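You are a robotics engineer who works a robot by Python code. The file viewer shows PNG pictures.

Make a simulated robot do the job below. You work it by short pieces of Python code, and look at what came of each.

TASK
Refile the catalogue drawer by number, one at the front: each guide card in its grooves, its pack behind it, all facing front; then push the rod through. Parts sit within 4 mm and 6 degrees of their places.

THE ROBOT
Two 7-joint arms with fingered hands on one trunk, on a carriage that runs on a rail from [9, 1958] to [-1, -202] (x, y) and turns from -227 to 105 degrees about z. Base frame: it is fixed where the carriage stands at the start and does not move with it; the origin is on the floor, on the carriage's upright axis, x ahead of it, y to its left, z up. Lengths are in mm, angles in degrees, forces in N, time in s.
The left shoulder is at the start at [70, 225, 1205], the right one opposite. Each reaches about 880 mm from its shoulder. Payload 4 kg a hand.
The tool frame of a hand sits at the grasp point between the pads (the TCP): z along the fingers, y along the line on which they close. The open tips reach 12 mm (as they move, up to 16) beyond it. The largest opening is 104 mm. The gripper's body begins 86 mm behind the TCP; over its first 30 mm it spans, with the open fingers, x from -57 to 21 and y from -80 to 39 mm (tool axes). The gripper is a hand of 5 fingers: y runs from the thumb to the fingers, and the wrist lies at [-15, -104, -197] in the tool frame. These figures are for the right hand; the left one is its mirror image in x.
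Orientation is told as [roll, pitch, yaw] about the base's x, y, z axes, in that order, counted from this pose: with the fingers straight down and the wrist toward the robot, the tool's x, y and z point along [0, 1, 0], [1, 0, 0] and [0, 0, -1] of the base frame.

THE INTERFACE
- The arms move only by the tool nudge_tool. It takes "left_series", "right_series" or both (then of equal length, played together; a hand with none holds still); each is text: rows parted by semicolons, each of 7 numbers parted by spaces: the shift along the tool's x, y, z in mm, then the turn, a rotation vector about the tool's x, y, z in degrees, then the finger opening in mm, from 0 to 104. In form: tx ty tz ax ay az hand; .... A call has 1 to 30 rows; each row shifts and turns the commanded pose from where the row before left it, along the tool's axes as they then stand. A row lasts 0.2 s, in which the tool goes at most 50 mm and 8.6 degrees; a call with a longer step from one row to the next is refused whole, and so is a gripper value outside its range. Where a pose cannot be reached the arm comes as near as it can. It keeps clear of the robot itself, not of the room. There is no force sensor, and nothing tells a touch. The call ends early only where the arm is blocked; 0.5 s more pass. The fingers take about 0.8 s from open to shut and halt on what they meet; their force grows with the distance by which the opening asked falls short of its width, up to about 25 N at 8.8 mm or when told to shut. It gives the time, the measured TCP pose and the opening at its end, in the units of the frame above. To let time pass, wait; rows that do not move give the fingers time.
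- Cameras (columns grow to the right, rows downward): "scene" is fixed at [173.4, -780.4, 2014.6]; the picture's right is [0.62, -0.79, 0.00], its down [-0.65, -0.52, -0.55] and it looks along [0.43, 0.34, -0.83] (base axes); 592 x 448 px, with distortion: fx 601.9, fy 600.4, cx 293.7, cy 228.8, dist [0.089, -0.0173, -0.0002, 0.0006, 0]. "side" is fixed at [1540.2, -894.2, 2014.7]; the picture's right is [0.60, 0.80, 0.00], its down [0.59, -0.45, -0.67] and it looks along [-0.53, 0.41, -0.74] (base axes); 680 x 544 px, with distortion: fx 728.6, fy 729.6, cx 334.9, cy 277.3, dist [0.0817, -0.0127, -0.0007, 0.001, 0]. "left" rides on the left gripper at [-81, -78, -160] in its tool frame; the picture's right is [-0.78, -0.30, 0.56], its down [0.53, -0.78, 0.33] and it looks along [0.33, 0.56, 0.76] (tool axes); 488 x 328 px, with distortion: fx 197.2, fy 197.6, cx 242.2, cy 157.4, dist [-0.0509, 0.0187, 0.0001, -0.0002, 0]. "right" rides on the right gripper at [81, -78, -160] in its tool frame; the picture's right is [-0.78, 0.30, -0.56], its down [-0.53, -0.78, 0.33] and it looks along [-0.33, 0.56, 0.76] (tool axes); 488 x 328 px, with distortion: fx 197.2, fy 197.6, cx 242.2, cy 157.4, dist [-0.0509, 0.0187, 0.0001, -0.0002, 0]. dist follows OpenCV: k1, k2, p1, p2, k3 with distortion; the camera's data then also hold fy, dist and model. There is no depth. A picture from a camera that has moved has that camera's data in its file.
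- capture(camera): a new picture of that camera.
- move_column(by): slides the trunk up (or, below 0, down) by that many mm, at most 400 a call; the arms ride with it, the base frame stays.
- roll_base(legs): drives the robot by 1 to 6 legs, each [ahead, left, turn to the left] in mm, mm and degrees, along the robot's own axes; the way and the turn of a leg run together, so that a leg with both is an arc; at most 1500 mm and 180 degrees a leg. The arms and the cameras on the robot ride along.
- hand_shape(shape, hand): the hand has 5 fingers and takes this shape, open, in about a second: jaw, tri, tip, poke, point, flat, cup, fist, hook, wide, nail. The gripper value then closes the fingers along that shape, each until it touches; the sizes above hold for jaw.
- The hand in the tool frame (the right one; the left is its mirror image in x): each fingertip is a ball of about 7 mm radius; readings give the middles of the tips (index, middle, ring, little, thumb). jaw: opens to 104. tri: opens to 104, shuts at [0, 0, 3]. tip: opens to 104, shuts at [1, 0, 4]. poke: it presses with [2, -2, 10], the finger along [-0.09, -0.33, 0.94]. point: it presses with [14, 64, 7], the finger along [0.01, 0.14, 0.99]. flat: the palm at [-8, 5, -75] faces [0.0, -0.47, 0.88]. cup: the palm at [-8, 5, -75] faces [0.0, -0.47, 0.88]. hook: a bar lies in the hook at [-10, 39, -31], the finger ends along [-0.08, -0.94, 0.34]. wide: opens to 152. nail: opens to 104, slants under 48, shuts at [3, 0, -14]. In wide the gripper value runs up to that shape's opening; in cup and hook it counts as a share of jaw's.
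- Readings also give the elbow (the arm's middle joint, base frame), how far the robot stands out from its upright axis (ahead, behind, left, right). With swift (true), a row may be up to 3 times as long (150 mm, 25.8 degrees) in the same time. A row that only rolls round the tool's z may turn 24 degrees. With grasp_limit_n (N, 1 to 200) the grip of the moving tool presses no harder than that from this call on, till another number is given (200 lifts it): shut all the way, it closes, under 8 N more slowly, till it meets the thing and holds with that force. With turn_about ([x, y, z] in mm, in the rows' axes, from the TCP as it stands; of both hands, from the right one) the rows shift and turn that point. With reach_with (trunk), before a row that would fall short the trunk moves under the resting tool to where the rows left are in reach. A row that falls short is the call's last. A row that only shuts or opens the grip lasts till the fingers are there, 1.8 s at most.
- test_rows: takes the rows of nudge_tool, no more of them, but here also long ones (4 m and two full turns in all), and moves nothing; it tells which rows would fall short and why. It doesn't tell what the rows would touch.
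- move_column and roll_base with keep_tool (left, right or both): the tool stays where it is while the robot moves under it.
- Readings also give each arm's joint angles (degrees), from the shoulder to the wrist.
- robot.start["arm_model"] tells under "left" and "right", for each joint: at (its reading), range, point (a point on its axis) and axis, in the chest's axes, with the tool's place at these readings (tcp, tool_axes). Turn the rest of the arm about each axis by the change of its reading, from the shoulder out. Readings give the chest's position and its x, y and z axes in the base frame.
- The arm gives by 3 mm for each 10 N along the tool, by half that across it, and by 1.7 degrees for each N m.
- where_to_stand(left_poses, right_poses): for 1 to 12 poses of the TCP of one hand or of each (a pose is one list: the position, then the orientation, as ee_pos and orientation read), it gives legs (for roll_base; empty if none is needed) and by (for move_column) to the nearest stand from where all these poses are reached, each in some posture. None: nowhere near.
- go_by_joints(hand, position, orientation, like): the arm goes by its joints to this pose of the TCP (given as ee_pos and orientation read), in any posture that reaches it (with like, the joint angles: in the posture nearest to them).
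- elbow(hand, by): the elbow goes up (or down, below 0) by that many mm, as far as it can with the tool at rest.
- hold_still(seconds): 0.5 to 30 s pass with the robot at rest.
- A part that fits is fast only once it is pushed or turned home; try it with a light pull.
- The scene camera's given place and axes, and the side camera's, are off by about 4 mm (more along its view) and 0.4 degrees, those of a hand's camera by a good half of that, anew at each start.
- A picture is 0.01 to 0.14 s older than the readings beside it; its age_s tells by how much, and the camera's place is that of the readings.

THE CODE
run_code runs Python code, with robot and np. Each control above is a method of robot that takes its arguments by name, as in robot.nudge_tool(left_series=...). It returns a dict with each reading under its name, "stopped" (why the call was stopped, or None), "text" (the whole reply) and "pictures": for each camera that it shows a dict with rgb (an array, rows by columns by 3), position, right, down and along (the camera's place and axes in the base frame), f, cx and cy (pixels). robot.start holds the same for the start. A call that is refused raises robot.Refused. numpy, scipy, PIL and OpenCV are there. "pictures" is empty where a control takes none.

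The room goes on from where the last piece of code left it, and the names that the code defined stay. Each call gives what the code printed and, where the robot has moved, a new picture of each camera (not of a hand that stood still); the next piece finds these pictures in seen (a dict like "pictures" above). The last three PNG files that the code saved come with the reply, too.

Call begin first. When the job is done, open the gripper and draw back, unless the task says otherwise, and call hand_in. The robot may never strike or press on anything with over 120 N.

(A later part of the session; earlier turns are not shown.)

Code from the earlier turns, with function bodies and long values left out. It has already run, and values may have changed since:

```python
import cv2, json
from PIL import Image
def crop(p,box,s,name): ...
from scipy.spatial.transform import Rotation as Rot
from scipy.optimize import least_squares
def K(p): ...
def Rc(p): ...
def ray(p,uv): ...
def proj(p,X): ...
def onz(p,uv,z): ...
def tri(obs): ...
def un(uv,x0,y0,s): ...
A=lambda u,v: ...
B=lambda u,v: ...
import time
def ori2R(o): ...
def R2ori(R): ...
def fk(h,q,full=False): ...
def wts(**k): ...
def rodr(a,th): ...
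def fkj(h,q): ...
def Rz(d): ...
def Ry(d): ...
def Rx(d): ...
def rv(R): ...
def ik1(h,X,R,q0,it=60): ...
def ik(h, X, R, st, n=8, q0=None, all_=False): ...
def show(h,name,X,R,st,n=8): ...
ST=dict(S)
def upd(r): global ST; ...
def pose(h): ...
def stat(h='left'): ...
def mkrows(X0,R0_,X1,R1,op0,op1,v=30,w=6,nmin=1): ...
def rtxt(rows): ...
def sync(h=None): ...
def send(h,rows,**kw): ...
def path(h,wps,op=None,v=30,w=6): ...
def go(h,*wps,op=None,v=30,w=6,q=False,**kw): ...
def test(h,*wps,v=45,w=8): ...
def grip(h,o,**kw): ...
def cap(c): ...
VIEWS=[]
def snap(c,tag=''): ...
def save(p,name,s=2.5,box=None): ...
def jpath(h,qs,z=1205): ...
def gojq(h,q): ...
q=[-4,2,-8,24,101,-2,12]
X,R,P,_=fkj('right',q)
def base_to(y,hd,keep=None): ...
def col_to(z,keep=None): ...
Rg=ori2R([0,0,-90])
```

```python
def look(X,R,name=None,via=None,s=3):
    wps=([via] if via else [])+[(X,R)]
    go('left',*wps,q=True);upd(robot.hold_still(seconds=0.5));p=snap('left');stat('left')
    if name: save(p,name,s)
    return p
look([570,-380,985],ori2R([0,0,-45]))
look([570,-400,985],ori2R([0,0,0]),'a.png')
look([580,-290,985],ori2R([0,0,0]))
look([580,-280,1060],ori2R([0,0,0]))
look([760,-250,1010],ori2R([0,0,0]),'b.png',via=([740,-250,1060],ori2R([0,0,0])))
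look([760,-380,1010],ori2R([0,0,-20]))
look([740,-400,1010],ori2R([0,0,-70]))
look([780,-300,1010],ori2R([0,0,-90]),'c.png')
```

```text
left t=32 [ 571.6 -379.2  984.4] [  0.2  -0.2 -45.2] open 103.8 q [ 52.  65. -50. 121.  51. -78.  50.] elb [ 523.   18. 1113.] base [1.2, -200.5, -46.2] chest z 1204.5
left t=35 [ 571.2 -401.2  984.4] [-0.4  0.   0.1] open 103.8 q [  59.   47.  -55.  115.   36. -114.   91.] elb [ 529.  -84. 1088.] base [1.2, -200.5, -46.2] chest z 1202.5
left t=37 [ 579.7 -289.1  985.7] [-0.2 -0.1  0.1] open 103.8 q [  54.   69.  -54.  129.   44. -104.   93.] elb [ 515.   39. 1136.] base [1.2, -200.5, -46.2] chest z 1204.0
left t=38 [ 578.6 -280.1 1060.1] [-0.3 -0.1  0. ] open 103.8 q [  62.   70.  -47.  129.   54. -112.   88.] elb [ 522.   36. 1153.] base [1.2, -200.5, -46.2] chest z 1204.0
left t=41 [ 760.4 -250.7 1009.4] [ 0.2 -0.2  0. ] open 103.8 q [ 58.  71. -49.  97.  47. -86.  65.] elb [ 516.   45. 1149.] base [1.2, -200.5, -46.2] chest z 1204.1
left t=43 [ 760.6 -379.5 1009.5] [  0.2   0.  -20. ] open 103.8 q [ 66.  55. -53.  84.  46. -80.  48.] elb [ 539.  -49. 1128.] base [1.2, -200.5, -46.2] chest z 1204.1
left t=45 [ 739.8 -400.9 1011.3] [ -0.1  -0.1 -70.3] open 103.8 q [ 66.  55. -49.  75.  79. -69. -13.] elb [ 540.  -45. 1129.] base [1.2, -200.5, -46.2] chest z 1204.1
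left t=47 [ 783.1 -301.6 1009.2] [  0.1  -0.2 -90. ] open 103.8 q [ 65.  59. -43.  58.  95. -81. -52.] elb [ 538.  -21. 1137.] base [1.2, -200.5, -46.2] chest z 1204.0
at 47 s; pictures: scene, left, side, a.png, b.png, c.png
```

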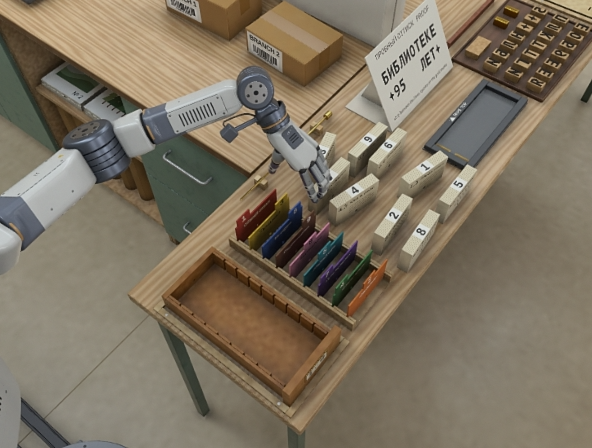

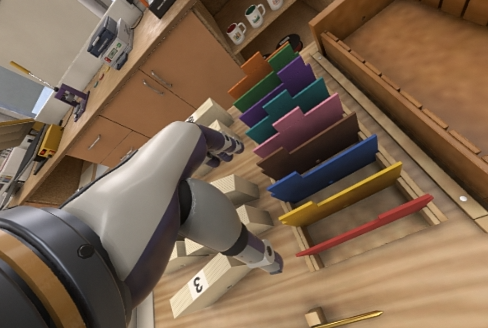

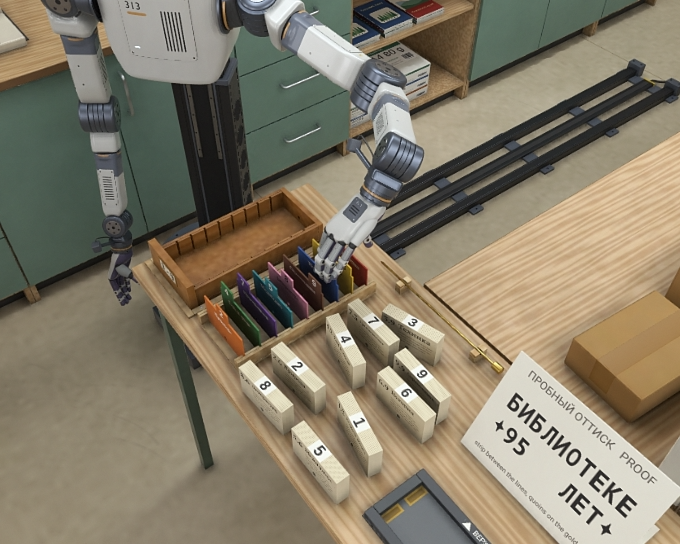

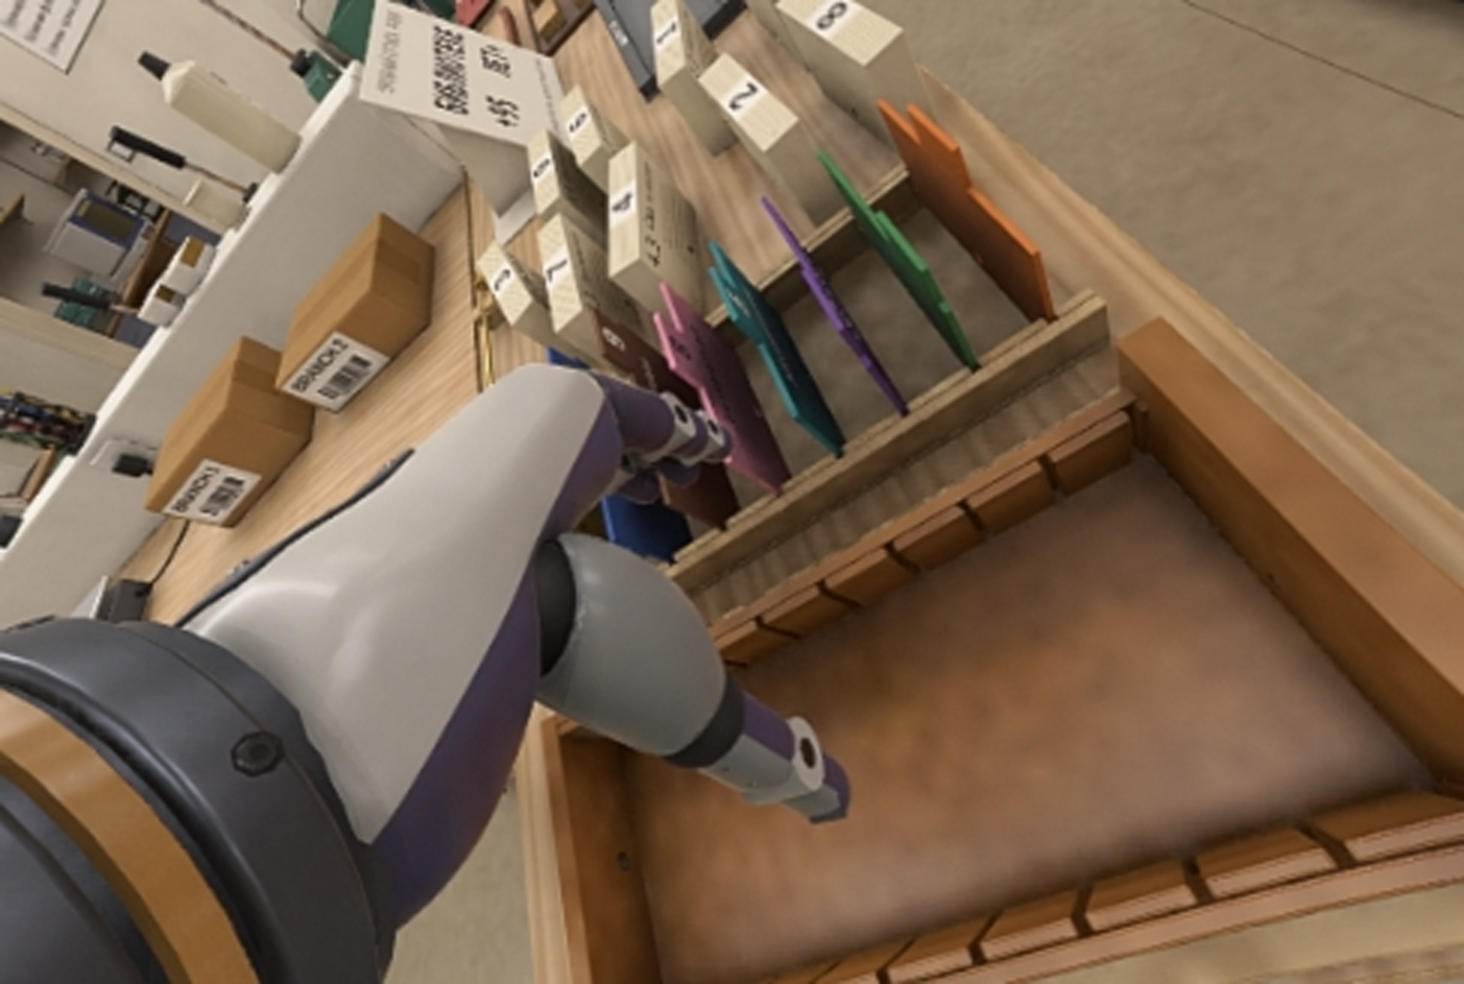

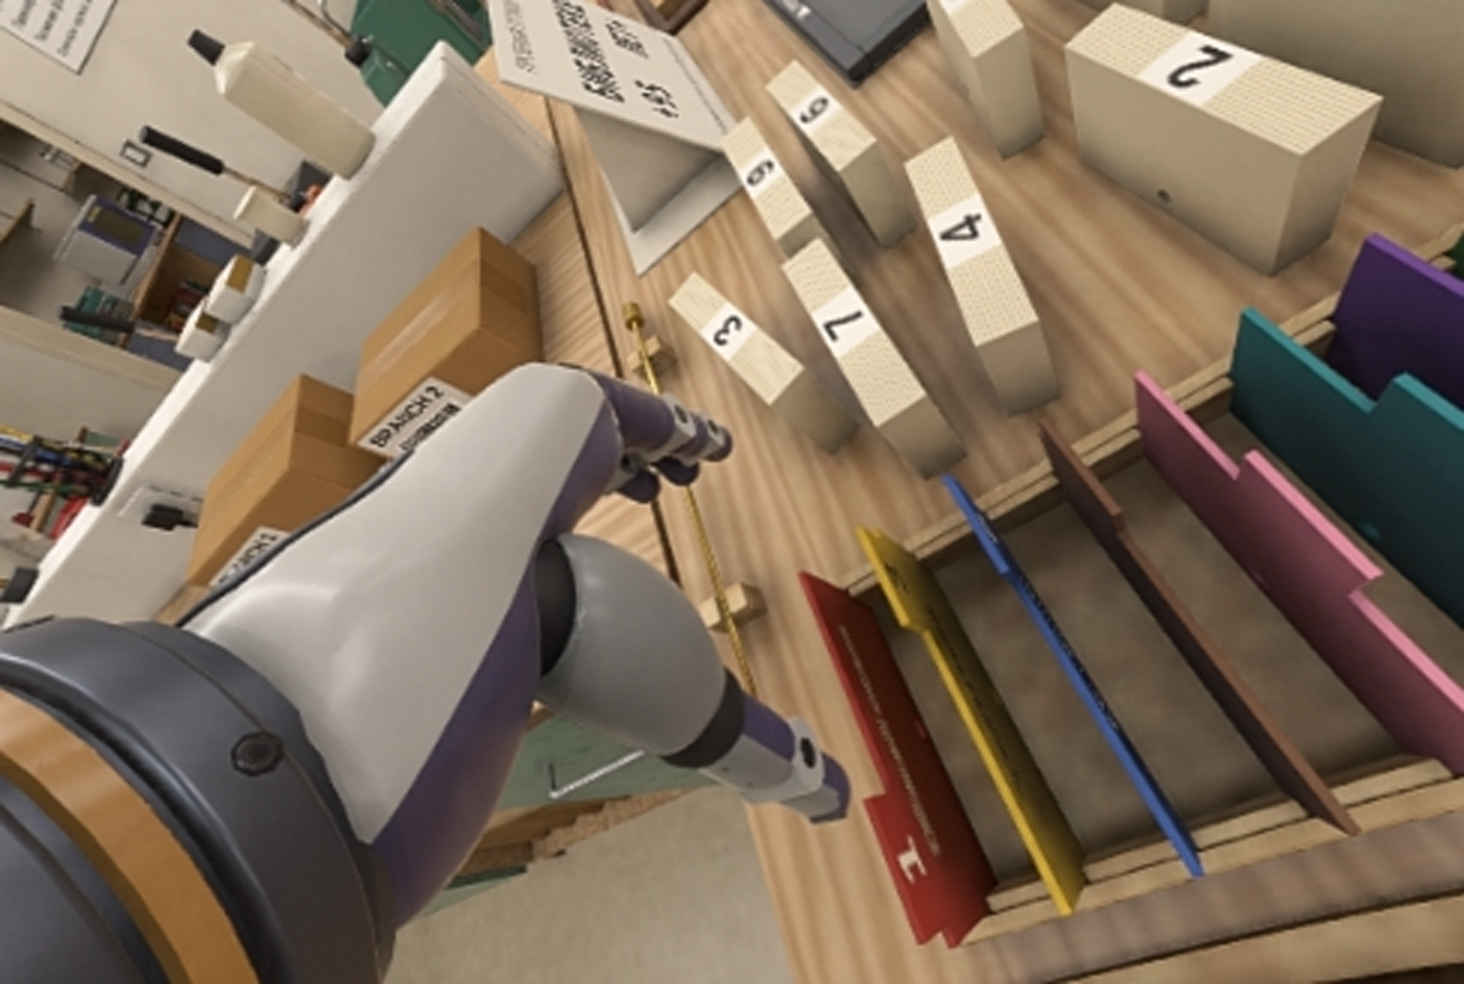

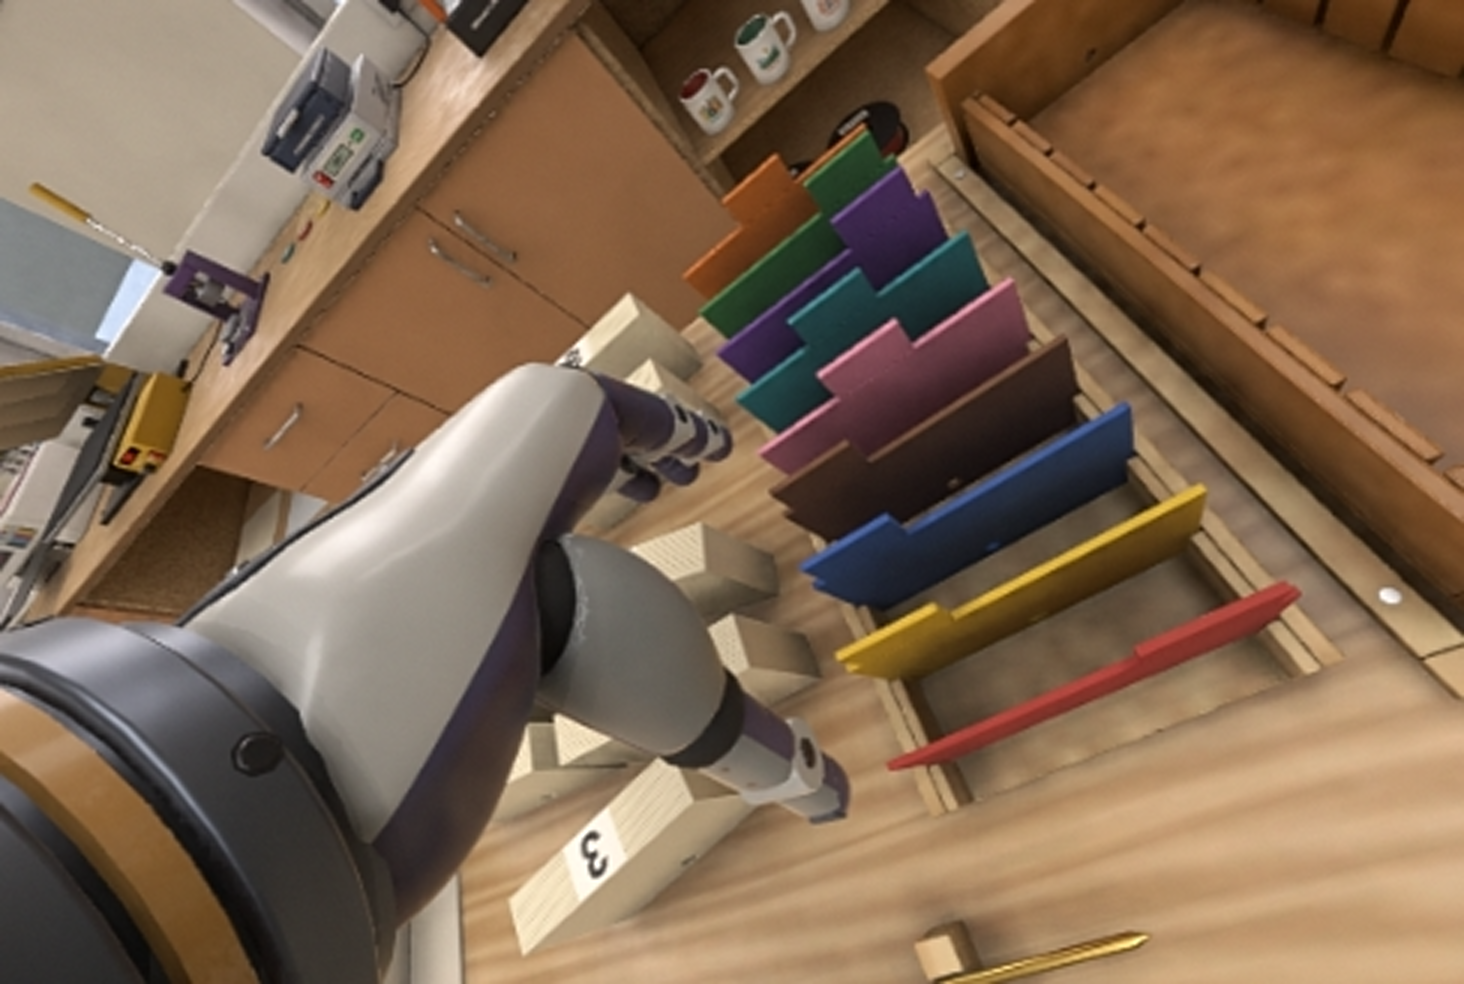

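```python
for p in VIEWS:
    Rr=p['R'];print((Rr.T@(p['position']-p['X'])).round(2),(Rr.T@np.array(p['along'])).round(4).tolist(),p['age_s'])
hm=np.zeros((328,488),np.uint8)
cv2.fillPoly(hm,[(np.array([(0,600),(170,600),(510,345),(610,355),(745,425),(745,480),(640,530),(745,660),(865,770),(865,835),(790,835),(545,710),(410,940),(400,984),(0,984)])/3).astype(np.int32)],255)
HM=hm>0
sift=cv2.SIFT_create(contrastThreshold=0.012,edgeThreshold=8)
def feats(p):
    if 'kp' in p: return
    g=cv2.cvtColor(p['rgb'],cv2.COLOR_RGB2GRAY);g=cv2.resize(g,None,fx=2,fy=2,interpolation=cv2.INTER_CUBIC)
    m=None
    if p['cam']=='left': m=cv2.resize((~HM).astype(np.uint8)*255,None,fx=2,fy=2,interpolation=cv2.INTER_NEAREST)
    kp,d=sift.detectAndCompute(g,m)
    p['kp']=(np.array([k.pt for k in kp])-0.25+.5)/2-.5;d=np.sqrt(d/d.sum(1,keepdims=True));p['de']=d.astype(np.float32)
    n=cv2.undistortPoints(p['kp'][:,None,:].astype(float),K(p),np.array(p['dist'],float))[:,0]
    b=np.c_[n,np.ones(len(n))]@Rc(p);p['b']=b/np.linalg.norm(b,axis=1)[:,None]
for p in VIEWS: feats(p);print(len(p['kp']),end=' ')
def match(p,q,gate=0.02):
    t=q['position']-p['position'];t=t/np.linalg.norm(t)
    n=np.cross(t,p['b']);n/=np.linalg.norm(n,axis=1)[:,None]
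    E=np.abs(n@q['b'].T)
    D=np.sqrt(np.maximum(0,2-2*p['de']@q['de'].T));D[E>gate]=2
    j=D.argmin(1);d1=D[np.arange(len(D)),j];D2=D.copy();D2[np.arange(len(D)),j]=2;d2=D2.min(1)
    ok=(d1<0.42)&(d1<0.8*d2)&(D.argmin(0)[j]==np.arange(len(D)))
    return [(i,j[i]) for i in np.where(ok)[0]]
MT={}
for a in range(len(VIEWS)):
    for b in range(a+1,len(VIEWS)): MT[a,b]=match(VIEWS[a],VIEWS[b])
print({k:len(v) for k,v in MT.items()})
```

```text
[ -80.8  -78.1 -158.5] [0.3342, 0.557, 0.7604] 0.116
[ -81.3  -77.9 -158. ] [0.3345, 0.5553, 0.7614] 0.142
[ -81.1  -75.8 -157.6] [0.3355, 0.5555, 0.7609] 0.127
[ -81.   -78.5 -159.1] [0.3328, 0.5566, 0.7612] 0.125
[ -81.2  -78.2 -158.9] [0.3353, 0.558, 0.7591] 0.129
[ -82.   -78.8 -158.4] [0.3333, 0.5569, 0.7607] 0.116
[ -81.1  -79.1 -158.3] [0.3346, 0.556, 0.7609] 0.119
[ -81.8  -77.5 -159. ] [0.3329, 0.5546, 0.7626] 0.123
[ -81.3  -78.7 -157.9] [0.3339, 0.556, 0.7612] 0.11
[ -81.2  -78.  -158. ] [0.3349, 0.5536, 0.7625] 0.131
[ -81.1  -79.8 -159. ] [0.3347, 0.5549, 0.7615] 0.118
2185 2225 2284 3062 2652 2755 3248 2665 2938 2719 2264 {(0, 1): 471, (0, 2): 361, (0, 3): 101, (0, 4): 42, (0, 5): 40, (0, 6): 51, (0, 7): 20, (0, 8): 16, (0, 9): 163, (0, 10): 195, (1, 2): 502, (1, 3): 83, (1, 4): 50, (1, 5): 46, (1, 6): 69, (1, 7): 13, (1, 8): 29, (1, 9): 149, (1, 10): 217, (2, 3): 51, (2, 4): 27, (2, 5): 35, (2, 6): 40, (2, 7): 15, (2, 8): 11, (2, 9): 135, (2, 10): 221, (3, 4): 78, (3, 5): 106, (3, 6): 129, (3, 7): 34, (3, 8): 133, (3, 9): 167, (3, 10): 53, (4, 5): 335, (4, 6): 299, (4, 7): 191, (4, 8): 142, (4, 9): 34, (4, 10): 28, (5, 6): 629, (5, 7): 206, (5, 8): 68, (5, 9): 42, (5, 10): 26, (6, 7): 360, (6, 8): 110, (6, 9): 65, (6, 10): 39, (7, 8): 133, (7, 9): 41, (7, 10): 57, (8, 9): 59, (8, 10): 28, (9, 10): 187}
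at 47 s; pictures: none, as the robot has not moved
```

```python
def tracks(MT,V):
    par={}
    def f(x):
        while par.setdefault(x,x)!=x: x=par[x]
        return x
    for (a,b),m in MT.items():
        for i,j in m: par[f((a,i))]=f((b,j))
    T={}
    for x in list(par): T.setdefault(f(x),[]).append(x)
    return [t for t in T.values() if len(set(a for a,_ in t))==len(t)]
def build(T,V):
    ti=np.array([k for k,t in enumerate(T) for _ in t]);vi=np.array([a for t in T for a,_ in t])
    bc=np.array([Rc(V[a])@V[a]['b'][i] for t in T for a,i in t]);return ti,vi,bc
def cams(x,V):
    Ps=[];Rs=[]
    for k,p in enumerate(V):
        R=Rc(p).T;d=x[6+6*k:12+6*k];m=x[:6] if p['cam']=='left' else np.zeros(6)
        Ps.append(p['position']+R@m[:3]+d[:3]);Rs.append(cv2.Rodrigues(np.radians(d[3:]))[0]@R@cv2.Rodrigues(np.radians(m[3:]))[0])
    return np.array(Ps),np.array(Rs)
def resid(x,V,ti,vi,bc,W=None,ret=False):
    Ps,Rs=cams(x,V);b=np.einsum('nij,nj->ni',Rs[vi],bc);o=Ps[vi]
    M=np.eye(3)-b[:,:,None]*b[:,None,:];n=ti.max()+1
    w=np.ones(len(ti))
    for it in range(2):
        A_=np.zeros((n,3,3));B_=np.zeros((n,3));np.add.at(A_,ti,M*w[:,None,None]);np.add.at(B_,ti,np.einsum('nij,nj->ni',M,o)*w[:,None])
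        X=np.linalg.solve(A_+1e-12*np.eye(3),B_[:,:,None])[:,:,0];w=1e5/np.sum((X[ti]-o)**2,1)
    Xc=np.einsum('nji,nj->ni',Rs[vi],X[ti]-o)
    f=np.array([p['f'] for p in V])[vi]
    r=(Xc[:,:2]/Xc[:,2:]-bc[:,:2]/bc[:,2:])*f[:,None]
    return (r,X,Xc[:,2]) if ret else r
def BA(V,T,x0=None,sp=0.6,sr=0.12):
    x=np.zeros(6+6*len(V)) if x0 is None else x0.copy()
    sig=np.r_[[2.5]*3,[0.3]*3,np.concatenate([[sp]*3+[sr]*3 if p['cam']=='left' else [5]*3+[.5]*3 for p in V])]
    for th in [4,1.2,0.7]:
        ti,vi,bc=build(T,V);r,X,z=resid(x,V,ti,vi,bc,ret=True)
        bad=np.zeros(len(T),bool);np.logical_or.at(bad,ti,(np.linalg.norm(r,axis=1)>th)|(z<60)|(z>6000))
        T2=[t for t,b in zip(T,bad) if not b];ti,vi,bc=build(T2,V)
        def fun(x):
            r=resid(x,V,ti,vi,bc).ravel()/0.3
            r=np.sign(r)*np.sqrt(2*np.log1p(r*r/2))
            return np.r_[r,x/sig]
        s=least_squares(fun,x,max_nfev=8,x_scale=sig);x=s.x
        print(th,len(T2),'rms',np.sqrt(np.mean(resid(x,V,ti,vi,bc)**2)).round(3))
    C=np.linalg.inv(s.jac.T@s.jac)
    return x,np.sqrt(np.diag(C)),T2
T=tracks(MT,VIEWS);print(len(T))
t=time.time();x,sx,T2=BA(VIEWS,T);print(time.time()-t)
np.set_printoptions(precision=2)
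print(x[:6],sx[:6]);print(x[6:].reshape(-1,6))
```

```text
3176
4 2536 rms 0.592
1.2 2221 rms 0.243
0.7 1988 rms 0.171
16.686261415481567
[-3.26 -2.07  3.37 -0.01 -0.16 -0.14] [1.42 0.88 1.92 0.07 0.06 0.08]
[[ 0.08 -0.02  0.07  0.03 -0.03 -0.01]
 [ 0.63 -1.65 -0.93  0.08 -0.02  0.02]
 [-0.42  2.12  0.91 -0.11 -0.03  0.01]
 [-0.23 -0.33 -0.25 -0.01 -0.08 -0.01]
 [-0.75  0.34 -0.02 -0.05  0.01  0.06]
 [ 0.22  0.67  0.44 -0.07  0.06 -0.05]
 [ 1.   -0.69 -0.34  0.    0.    0.  ]
 [-0.61  0.4  -0.66  0.05 -0.05 -0.03]
 [ 0.08 -0.6   0.54  0.02  0.03 -0.05]
 [ 0.67  0.27  0.24 -0.   -0.03  0.01]
 [-0.66 -0.52  0.01 -0.01  0.1   0.05]]
at 47 s; pictures: none, as the robot has not moved
```

```python
cmdX=np.array([[580,-480,965],[580,-380,965],[580,-300,965],[570,-380,985],[570,-400,985],[580,-290,985],[580,-280,1060],[760,-250,1010],[760,-380,1010],[740,-400,1010],[780,-300,1010]],float)
cmdY=[-90,-90,-90,-45,0,0,0,0,-20,-70,-90]
x,sx,T2=BA(VIEWS,T,x0=x,sp=1.2,sr=0.15)
print(x[:6],sx[:6])
Ps,Rs=cams(x,VIEWS)
def fitmount(Xs,Rt):
    offs=np.array([R.T@(P-X) for P,X,R in zip(Ps,Xs,Rt)])
    Rm=Rot.from_matrix([R.T@Q for R,Q in zip(Rt,Rs)]).mean().as_matrix();o=offs.mean(0)
    print('mount',o)
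    e=np.array([np.r_[P-(X+R@o),np.degrees(rv(Q@(R@Rm).T))] for P,X,R,Q in zip(Ps,Xs,Rt,Rs)]);print(e);print('std',e.std(0));return o,Rm
fitmount(cmdX,[ori2R([0,0,y]) for y in cmdY])
fitmount([p['X'] for p in VIEWS],[p['R'] for p in VIEWS])
print(x[6:].reshape(-1,6).std(0))
print(np.array([p['X'] for p in VIEWS])-cmdX)
```

```text
4 2543 rms 0.531
1.2 2226 rms 0.244
0.7 1989 rms 0.171
[-3.18 -1.98  3.19  0.   -0.12 -0.11] [1.48 1.   1.95 0.11 0.09 0.13]
mount [ -78.05  -74.01 -158.5 ]
[[ 0.71 -2.37  0.23  0.12 -0.09  0.19]
 [ 0.66 -0.43 -0.17  0.01 -0.25  0.26]
 [-0.13  1.87  1.72  0.03 -0.11  0.17]
 [ 0.02  0.63 -0.82 -0.1  -0.25 -0.18]
 [ 0.51 -0.36  0.27 -0.3  -0.02  0.03]
 [-0.72  0.7   1.16 -0.34 -0.03  0.02]
 [-1.51 -0.38 -0.22 -0.31 -0.04  0.03]
 [-0.02 -2.04 -1.47  0.15 -0.07 -0.08]
 [ 0.07 -1.31 -1.    0.19  0.04 -0.04]
 [ 0.27 -0.43  1.06  0.15  0.06 -0.35]
 [ 1.5  -0.24 -0.76 -0.03 -0.09 -0.05]]
std [0.75 1.16 0.95 0.19 0.1  0.17]
mount [ -78.76  -73.87 -158.43]
[[ 0.36 -0.28  0.11 -0.07  0.01  0.03]
 [ 0.51 -2.14 -1.46  0.12 -0.05 -0.  ]
 [-0.26  0.08  0.79 -0.06 -0.11  0.01]
 [-0.38  0.05  0.38 -0.17 -0.03  0.05]
 [-0.96  0.57  0.4   0.1  -0.11 -0.03]
 [-0.41  0.09  0.38 -0.14 -0.02 -0.04]
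 [ 0.03 -0.39 -0.53 -0.01 -0.03  0.06]
 [-0.01 -0.07 -0.26 -0.05  0.04 -0.04]
 [-0.22 -0.57 -0.15 -0.03  0.03  0.  ]
 [ 0.7  -0.03 -0.18  0.19 -0.03 -0.02]
 [-0.61  0.94  0.51  0.08  0.01 -0.02]]
std [0.47 0.74 0.6  0.11 0.05 0.03]
[0.59 1.06 0.66 0.05 0.05 0.03]
[[ 1.6 -1.4  0.2]
 [ 1.8  1.7  1.9]
 [ 1.1  2.2  1. ]
 [ 1.6  0.8 -0.6]
 [ 1.2 -1.2 -0.6]
 [-0.3  0.9  0.7]
 [-1.4 -0.1  0.1]
 [ 0.4 -0.7 -0.6]
 [ 0.6  0.5 -0.5]
 [-0.2 -0.9  1.3]
 [ 3.1 -1.6 -0.8]]
at 47 s; pictures: none, as the robot has not moved
```

```python
test('left',([720,-400,1030],Ry(-30)@Rg),([640,-400,1010],Ry(-40)@Rg),([600,-400,1010],Rx(25)@Rg),([560,-380,1000],Ry(25)@Rg))
look([720,-420,1020],Ry(-30)@Rg,via=([750,-350,1040],Rg))
look([620,-380,1020],Ry(-35)@Rg)
look([580,-400,1000],Rx(25)@Rg)
look([540,-380,1000],Ry(25)@Rg,'a.png')
look([540,-440,930],Rg,'b.png',via=([540,-440,990],Rg))
look([540,-330,930],Rg,'c.png')
```

```text
every row is in reach
left fingertips at the last pose, as now bent (base frame): [[554.0, -438.0, 1000.0], [569.0, -439.0, 992.0], [586.0, -440.0, 988.0], [608.0, -437.0, 999.0], [560.0, -321.0, 998.0]]
left t=50 [ 723.  -420.  1018.5] [ 30.    0.  -90.1] open 103.8 q [ 62.  59. -51.  94.  62. -60. -24.] elb [ 532.  -24. 1128.] base [1.2, -200.5, -46.2] chest z 1204.0
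left t=51 [ 620.8 -379.1 1019.5] [ 35.   -0.2 -90.2] open 103.8 q [ 54.  70. -50. 121.  49. -63.  -4.] elb [ 515.   42. 1135.] base [1.2, -200.5, -46.2] chest z 1202.7
left t=54 [ 579.6 -400.1  999.3] [  0.2  25.1 -90.2] open 103.8 q [ 68.  48. -55.  92.  77. -97.  -6.] elb [ 539.  -90. 1125.] base [1.2, -200.5, -46.2] chest z 1202.7
left t=56 [ 541.9 -380.1  998.7] [-24.6   0.2 -90.2] open 103.8 q [ 47.  61. -38.  97. 104. -75. -11.] elb [ 517.   12. 1099.] base [1.2, -200.5, -46.2] chest z 1202.7
left t=58 [ 539.2 -438.9  931.1] [  0.3   0.  -90.1] open 103.8 q [ 48.  56. -48. 107.  72. -64.  -4.] elb [ 517.  -22. 1078.] base [1.2, -200.5, -46.2] chest z 1202.7
left t=60 [ 541.  -329.4  931.8] [  0.3   0.  -90.2] open 103.8 q [ 36.  77. -44. 118.  84. -52. -10.] elb [ 491.   88. 1139.] base [1.2, -200.5, -46.2] chest z 1202.3
at 60 s; pictures: scene, left, side, a.png, b.png, c.png
```

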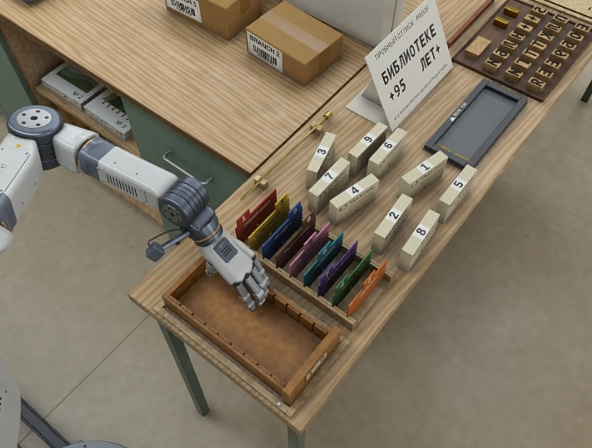

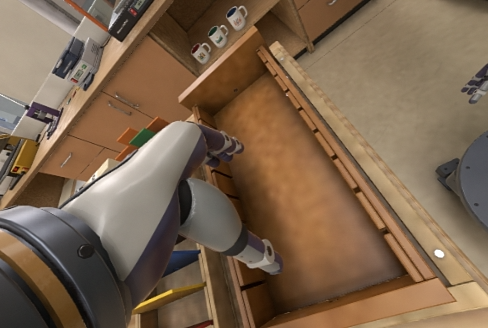

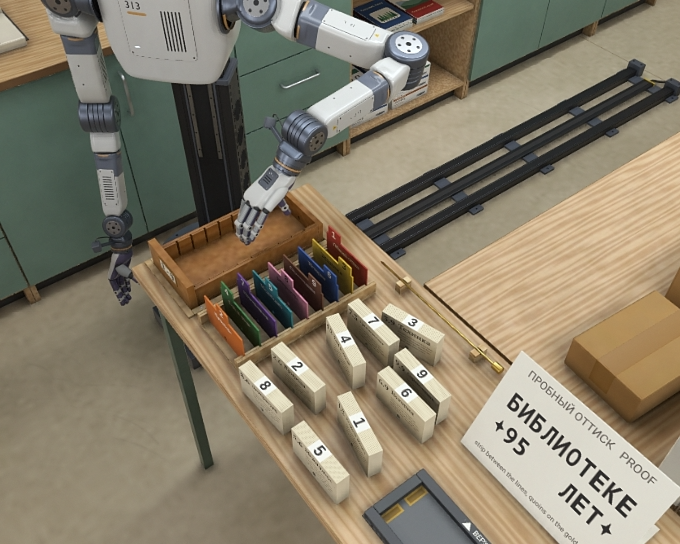

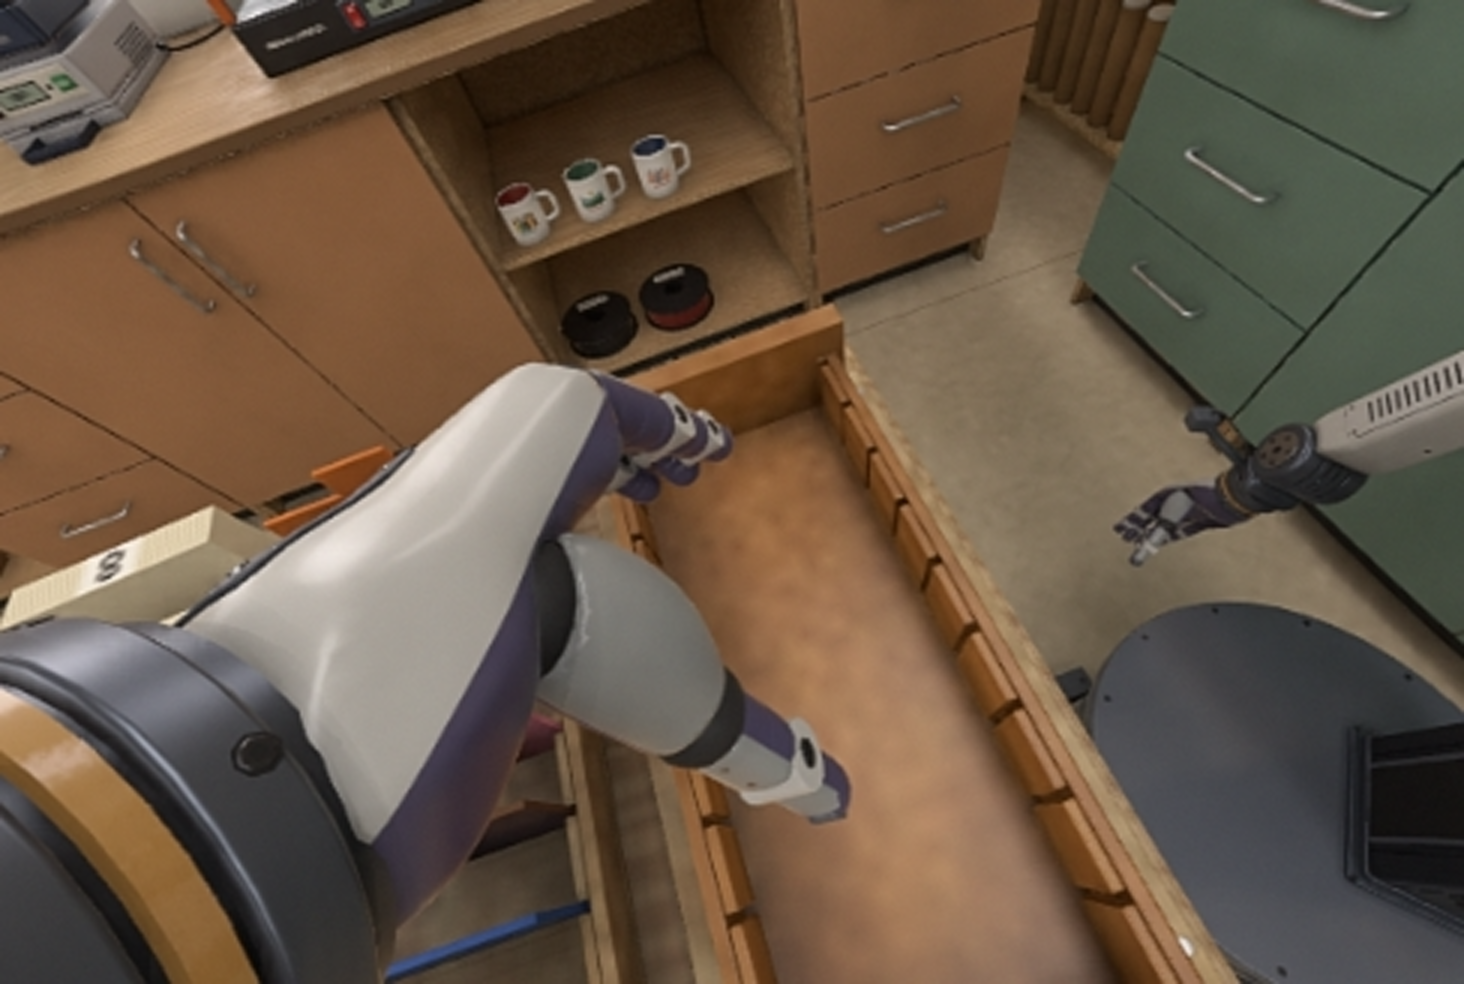

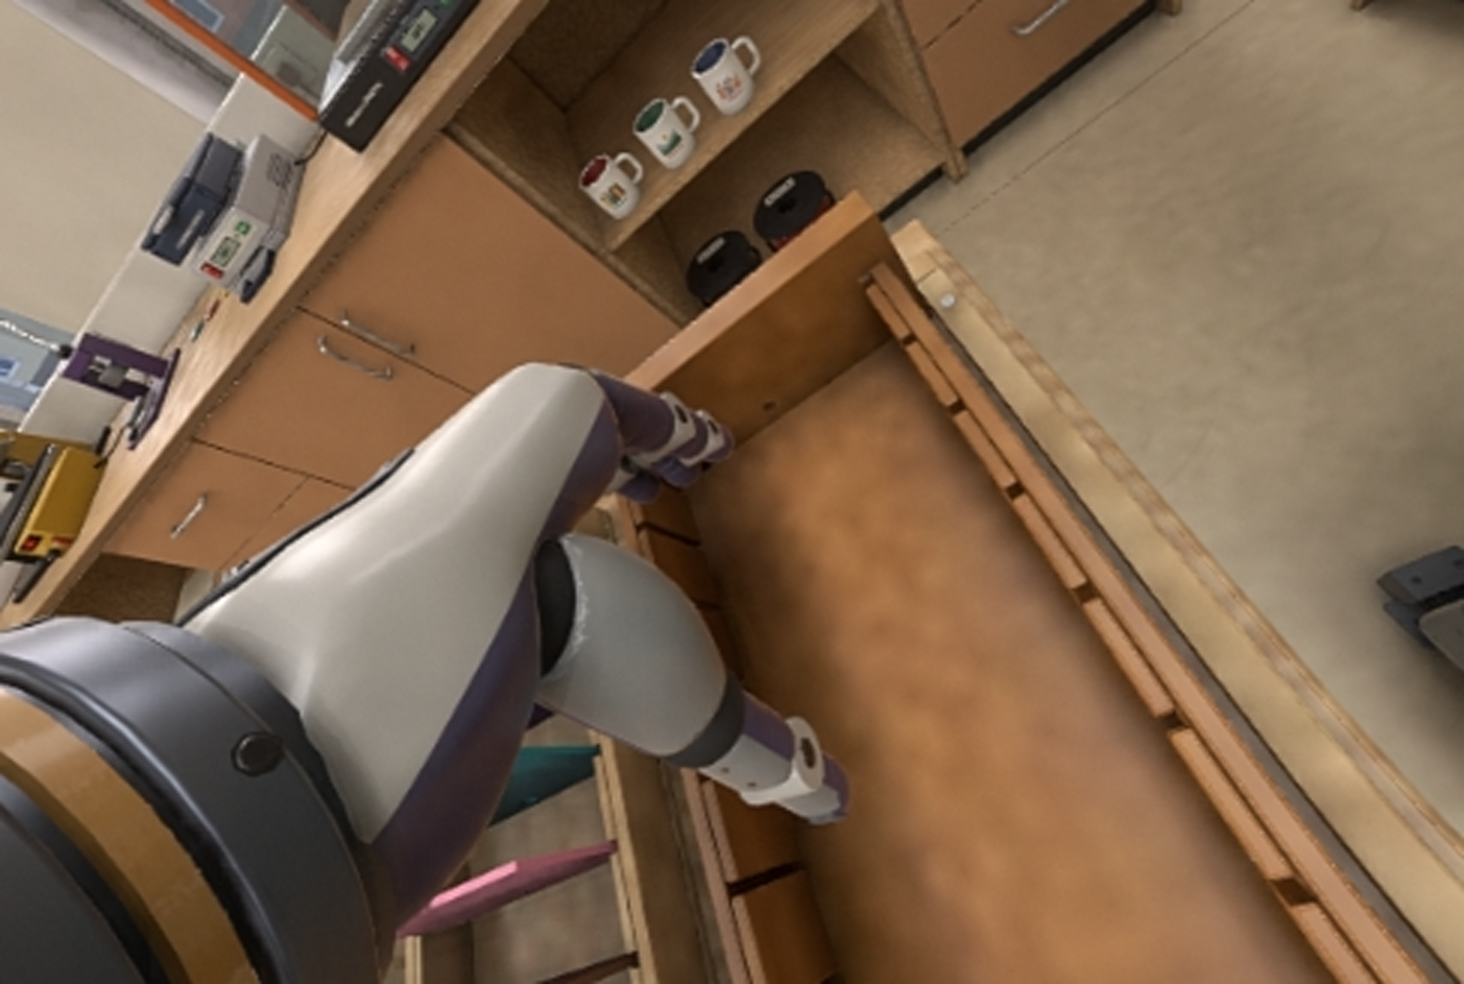

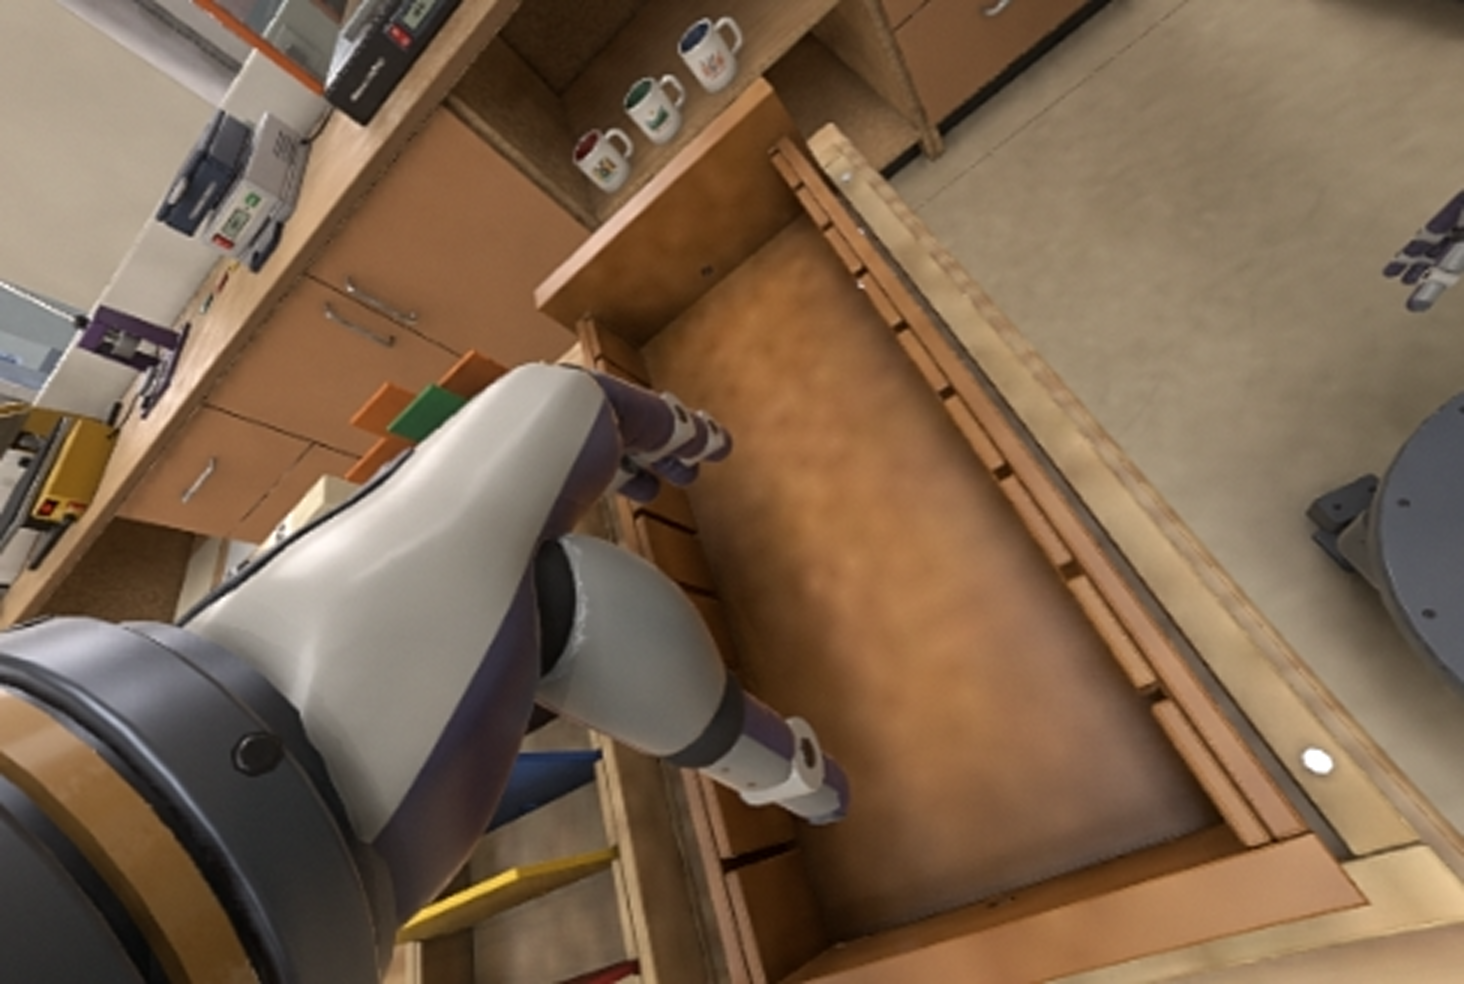

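```python
MO=np.array([-81.3,-78.3,-158.5]);MR=Rot.from_matrix([p['R'].T@Rc(p).T for p in VIEWS]).mean().as_matrix()
def setcam(p,P,Rm):
    p['position']=np.array(P);p['right'],p['down'],p['along']=Rm.T
    if 'kp' in p:
        n=cv2.undistortPoints(p['kp'][:,None,:].astype(float),K(p),np.array(p['dist'],float))[:,0]
        b=np.c_[n,np.ones(len(n))]@Rc(p);p['b']=b/np.linalg.norm(b,axis=1)[:,None]
for p in VIEWS:
    p.setdefault('raw',(p['position'].copy(),Rc(p).T));feats(p);setcam(p,p['X']+p['R']@MO,p['R']@MR)
for a in range(len(VIEWS)):
    for b in range(a+1,len(VIEWS)):
        if (a,b) not in MT: MT[a,b]=match(VIEWS[a],VIEWS[b])
T=tracks(MT,VIEWS)
x,sx,T2=BA(VIEWS,T,sp=0.5,sr=0.1)
print(x[:6],sx[:6]);print(x[6:].reshape(-1,6))
```

```text
4 3345 rms 0.614
1.2 2876 rms 0.26
0.7 2505 rms 0.179
[-3.55 -1.51  3.85  0.07 -0.04  0.06] [0.34 0.26 0.45 0.05 0.04 0.05]
[[-0.35  0.24 -0.06 -0.08 -0.01  0.06]
 [-0.02 -1.52 -1.16  0.14 -0.07  0.05]
 [-0.39  0.58 -0.41 -0.11 -0.11  0.05]
 [-0.44  0.42  0.44 -0.13 -0.03  0.03]
 [-0.59  0.79  0.17  0.12 -0.11 -0.02]
 [-0.06  0.36  0.16 -0.13 -0.02 -0.05]
 [ 0.57 -0.08 -0.51 -0.01 -0.01  0.05]
 [ 0.63 -0.55 -0.7  -0.05  0.04 -0.04]
 [-0.19 -0.7  -0.41 -0.04  0.03 -0.02]
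 [ 0.65 -0.23 -0.79  0.18 -0.06  0.02]
 [-0.38  0.81 -0.03  0.06 -0.01 -0.  ]
 [-0.51 -0.26  0.9   0.    0.   -0.13]
 [ 0.11 -0.51  0.4   0.06  0.07 -0.01]
 [ 0.68 -0.2   0.62 -0.03  0.    0.06]
 [ 0.07  0.8   0.8  -0.03  0.   -0.02]
 [ 0.52  0.37  0.17  0.04  0.01 -0.04]
 [-0.32 -0.32  0.43  0.06  0.    0.04]]
at 60 s; pictures: none, as the robot has not moved
```

```python
Ps,Rs=cams(x,VIEWS)
MO0,MR0=MO.copy(),MR.copy()
MO=MO+MR@x[:3];MR=MR@cv2.Rodrigues(np.radians(x[3:6]))[0];print(MO)
for p,P,Q in zip(VIEWS,Ps,Rs): setcam(p,P,Q)
_snap=snap
def snap(c,tag=''):
    p=_snap(c,tag)
    if c=='left': p['raw']=(p['position'].copy(),Rc(p).T);setcam(p,p['X']+p['R']@MO,p['R']@MR);p['tips']=np.array(ST['left_fingertips'])
    return p
def rect(p,z,xr,yr,res=0.25):
    # picture: x to the right, y up
    xs=np.arange(xr[0],xr[1],res);ys=np.arange(yr[1],yr[0],-res);XX,YY=np.meshgrid(xs,ys)
    P=np.c_[XX.ravel(),YY.ravel(),np.full(XX.size,z)];return warp(p,P,XX.shape)
def warp(p,P,shape):
    uv=proj(p,P);zc=(P-p['position'])@Rc(p)[2];Xc=(P-p['position'])@Rc(p).T
    uv[(zc<=0)|(np.hypot(Xc[:,0],Xc[:,1])>2.2*zc)]=-100
    uv=uv.reshape(shape+(2,)).astype(np.float32)
    return cv2.remap(p['rgb'],uv[...,0],uv[...,1],cv2.INTER_CUBIC)
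def grid(im,xr,yr,res,step=10,lines=False):
    im=im.copy()
    for v in np.arange(np.ceil(xr[0]/step)*step,xr[1],step):
        u=int(round((v-xr[0])/res));cv2.line(im,(u,0),(u,im.shape[0] if lines else 10),(0,255,255),1);cv2.putText(im,'%d'%v,(u-12,22),0,0.36,(0,255,255),1)
    for v in np.arange(np.ceil(yr[0]/step)*step,yr[1],step):
        u=int(round((yr[1]-v)/res));cv2.line(im,(0,u),(im.shape[1] if lines else 10,u),(0,255,255),1);cv2.putText(im,'%d'%v,(12,u+4),0,0.36,(0,255,255),1)
    return im
def RG(p,z,xr,yr,res=0.25,step=10): return grid(rect(p,z,xr,yr,res),xr,yr,res,step)
def out(name,*ims,ax=1): Image.fromarray(np.concatenate(ims,ax)).save(name)
def overlay(p,pts=(),segs=(),s=3,box=None,col=(0,255,0),rad=None):
    h,w=p['rgb'].shape[:2];x0,y0,x1,y1=box or (0,0,w,h)
    im=cv2.resize(np.ascontiguousarray(p['rgb'][y0:y1,x0:x1]),None,fx=s,fy=s,interpolation=cv2.INTER_CUBIC)
    f=lambda uv:((uv-[x0,y0]+.5)*s-.5)
    for P in pts:
        if (np.array(P)-p['position'])@Rc(p)[2]<=0: continue
        u=f(proj(p,P))[0];r=3 if rad is None else rad*s*p['f']/((np.array(P)-p['position'])@Rc(p)[2])
        cv2.circle(im,tuple((u*16).astype(int)),int(r*16),col,1,cv2.LINE_AA,4)
    for a,b in segs:
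        P=np.linspace(a,b,16);Xc=(P-p['position'])@Rc(p).T;P=P[(Xc[:,2]>0)&(np.hypot(Xc[:,0],Xc[:,1])<2.2*Xc[:,2])]
        if len(P)>1: cv2.polylines(im,[(f(proj(p,P))*16).astype(np.int32)],False,col,1,cv2.LINE_AA,4)
    return im
p=VIEWS[-1];tips=np.array(ST['left_fingertips'])
q=dict(p);setcam(q,p['X']+p['R']@MO0,p['R']@MR0)
out('a.png',overlay(p,p['X']+tips@p['R'].T,s=5,box=(190,120,310,290),rad=7),overlay(q,p['X']+tips@p['R'].T,s=5,box=(190,120,310,290),rad=7))
out('b.png',*[RG(VIEWS[i],908,(430,490),(-570,-200),0.3) for i in (0,1,2,4,5,15,16)])
out('c.png',*[RG(VIEWS[i],908,(565,625),(-570,-200),0.3) for i in (0,1,2,4,5,9,10)])
```

```text
[ -78.06  -73.93 -158.04]
at 60 s; pictures: a.png, b.png, c.png
```

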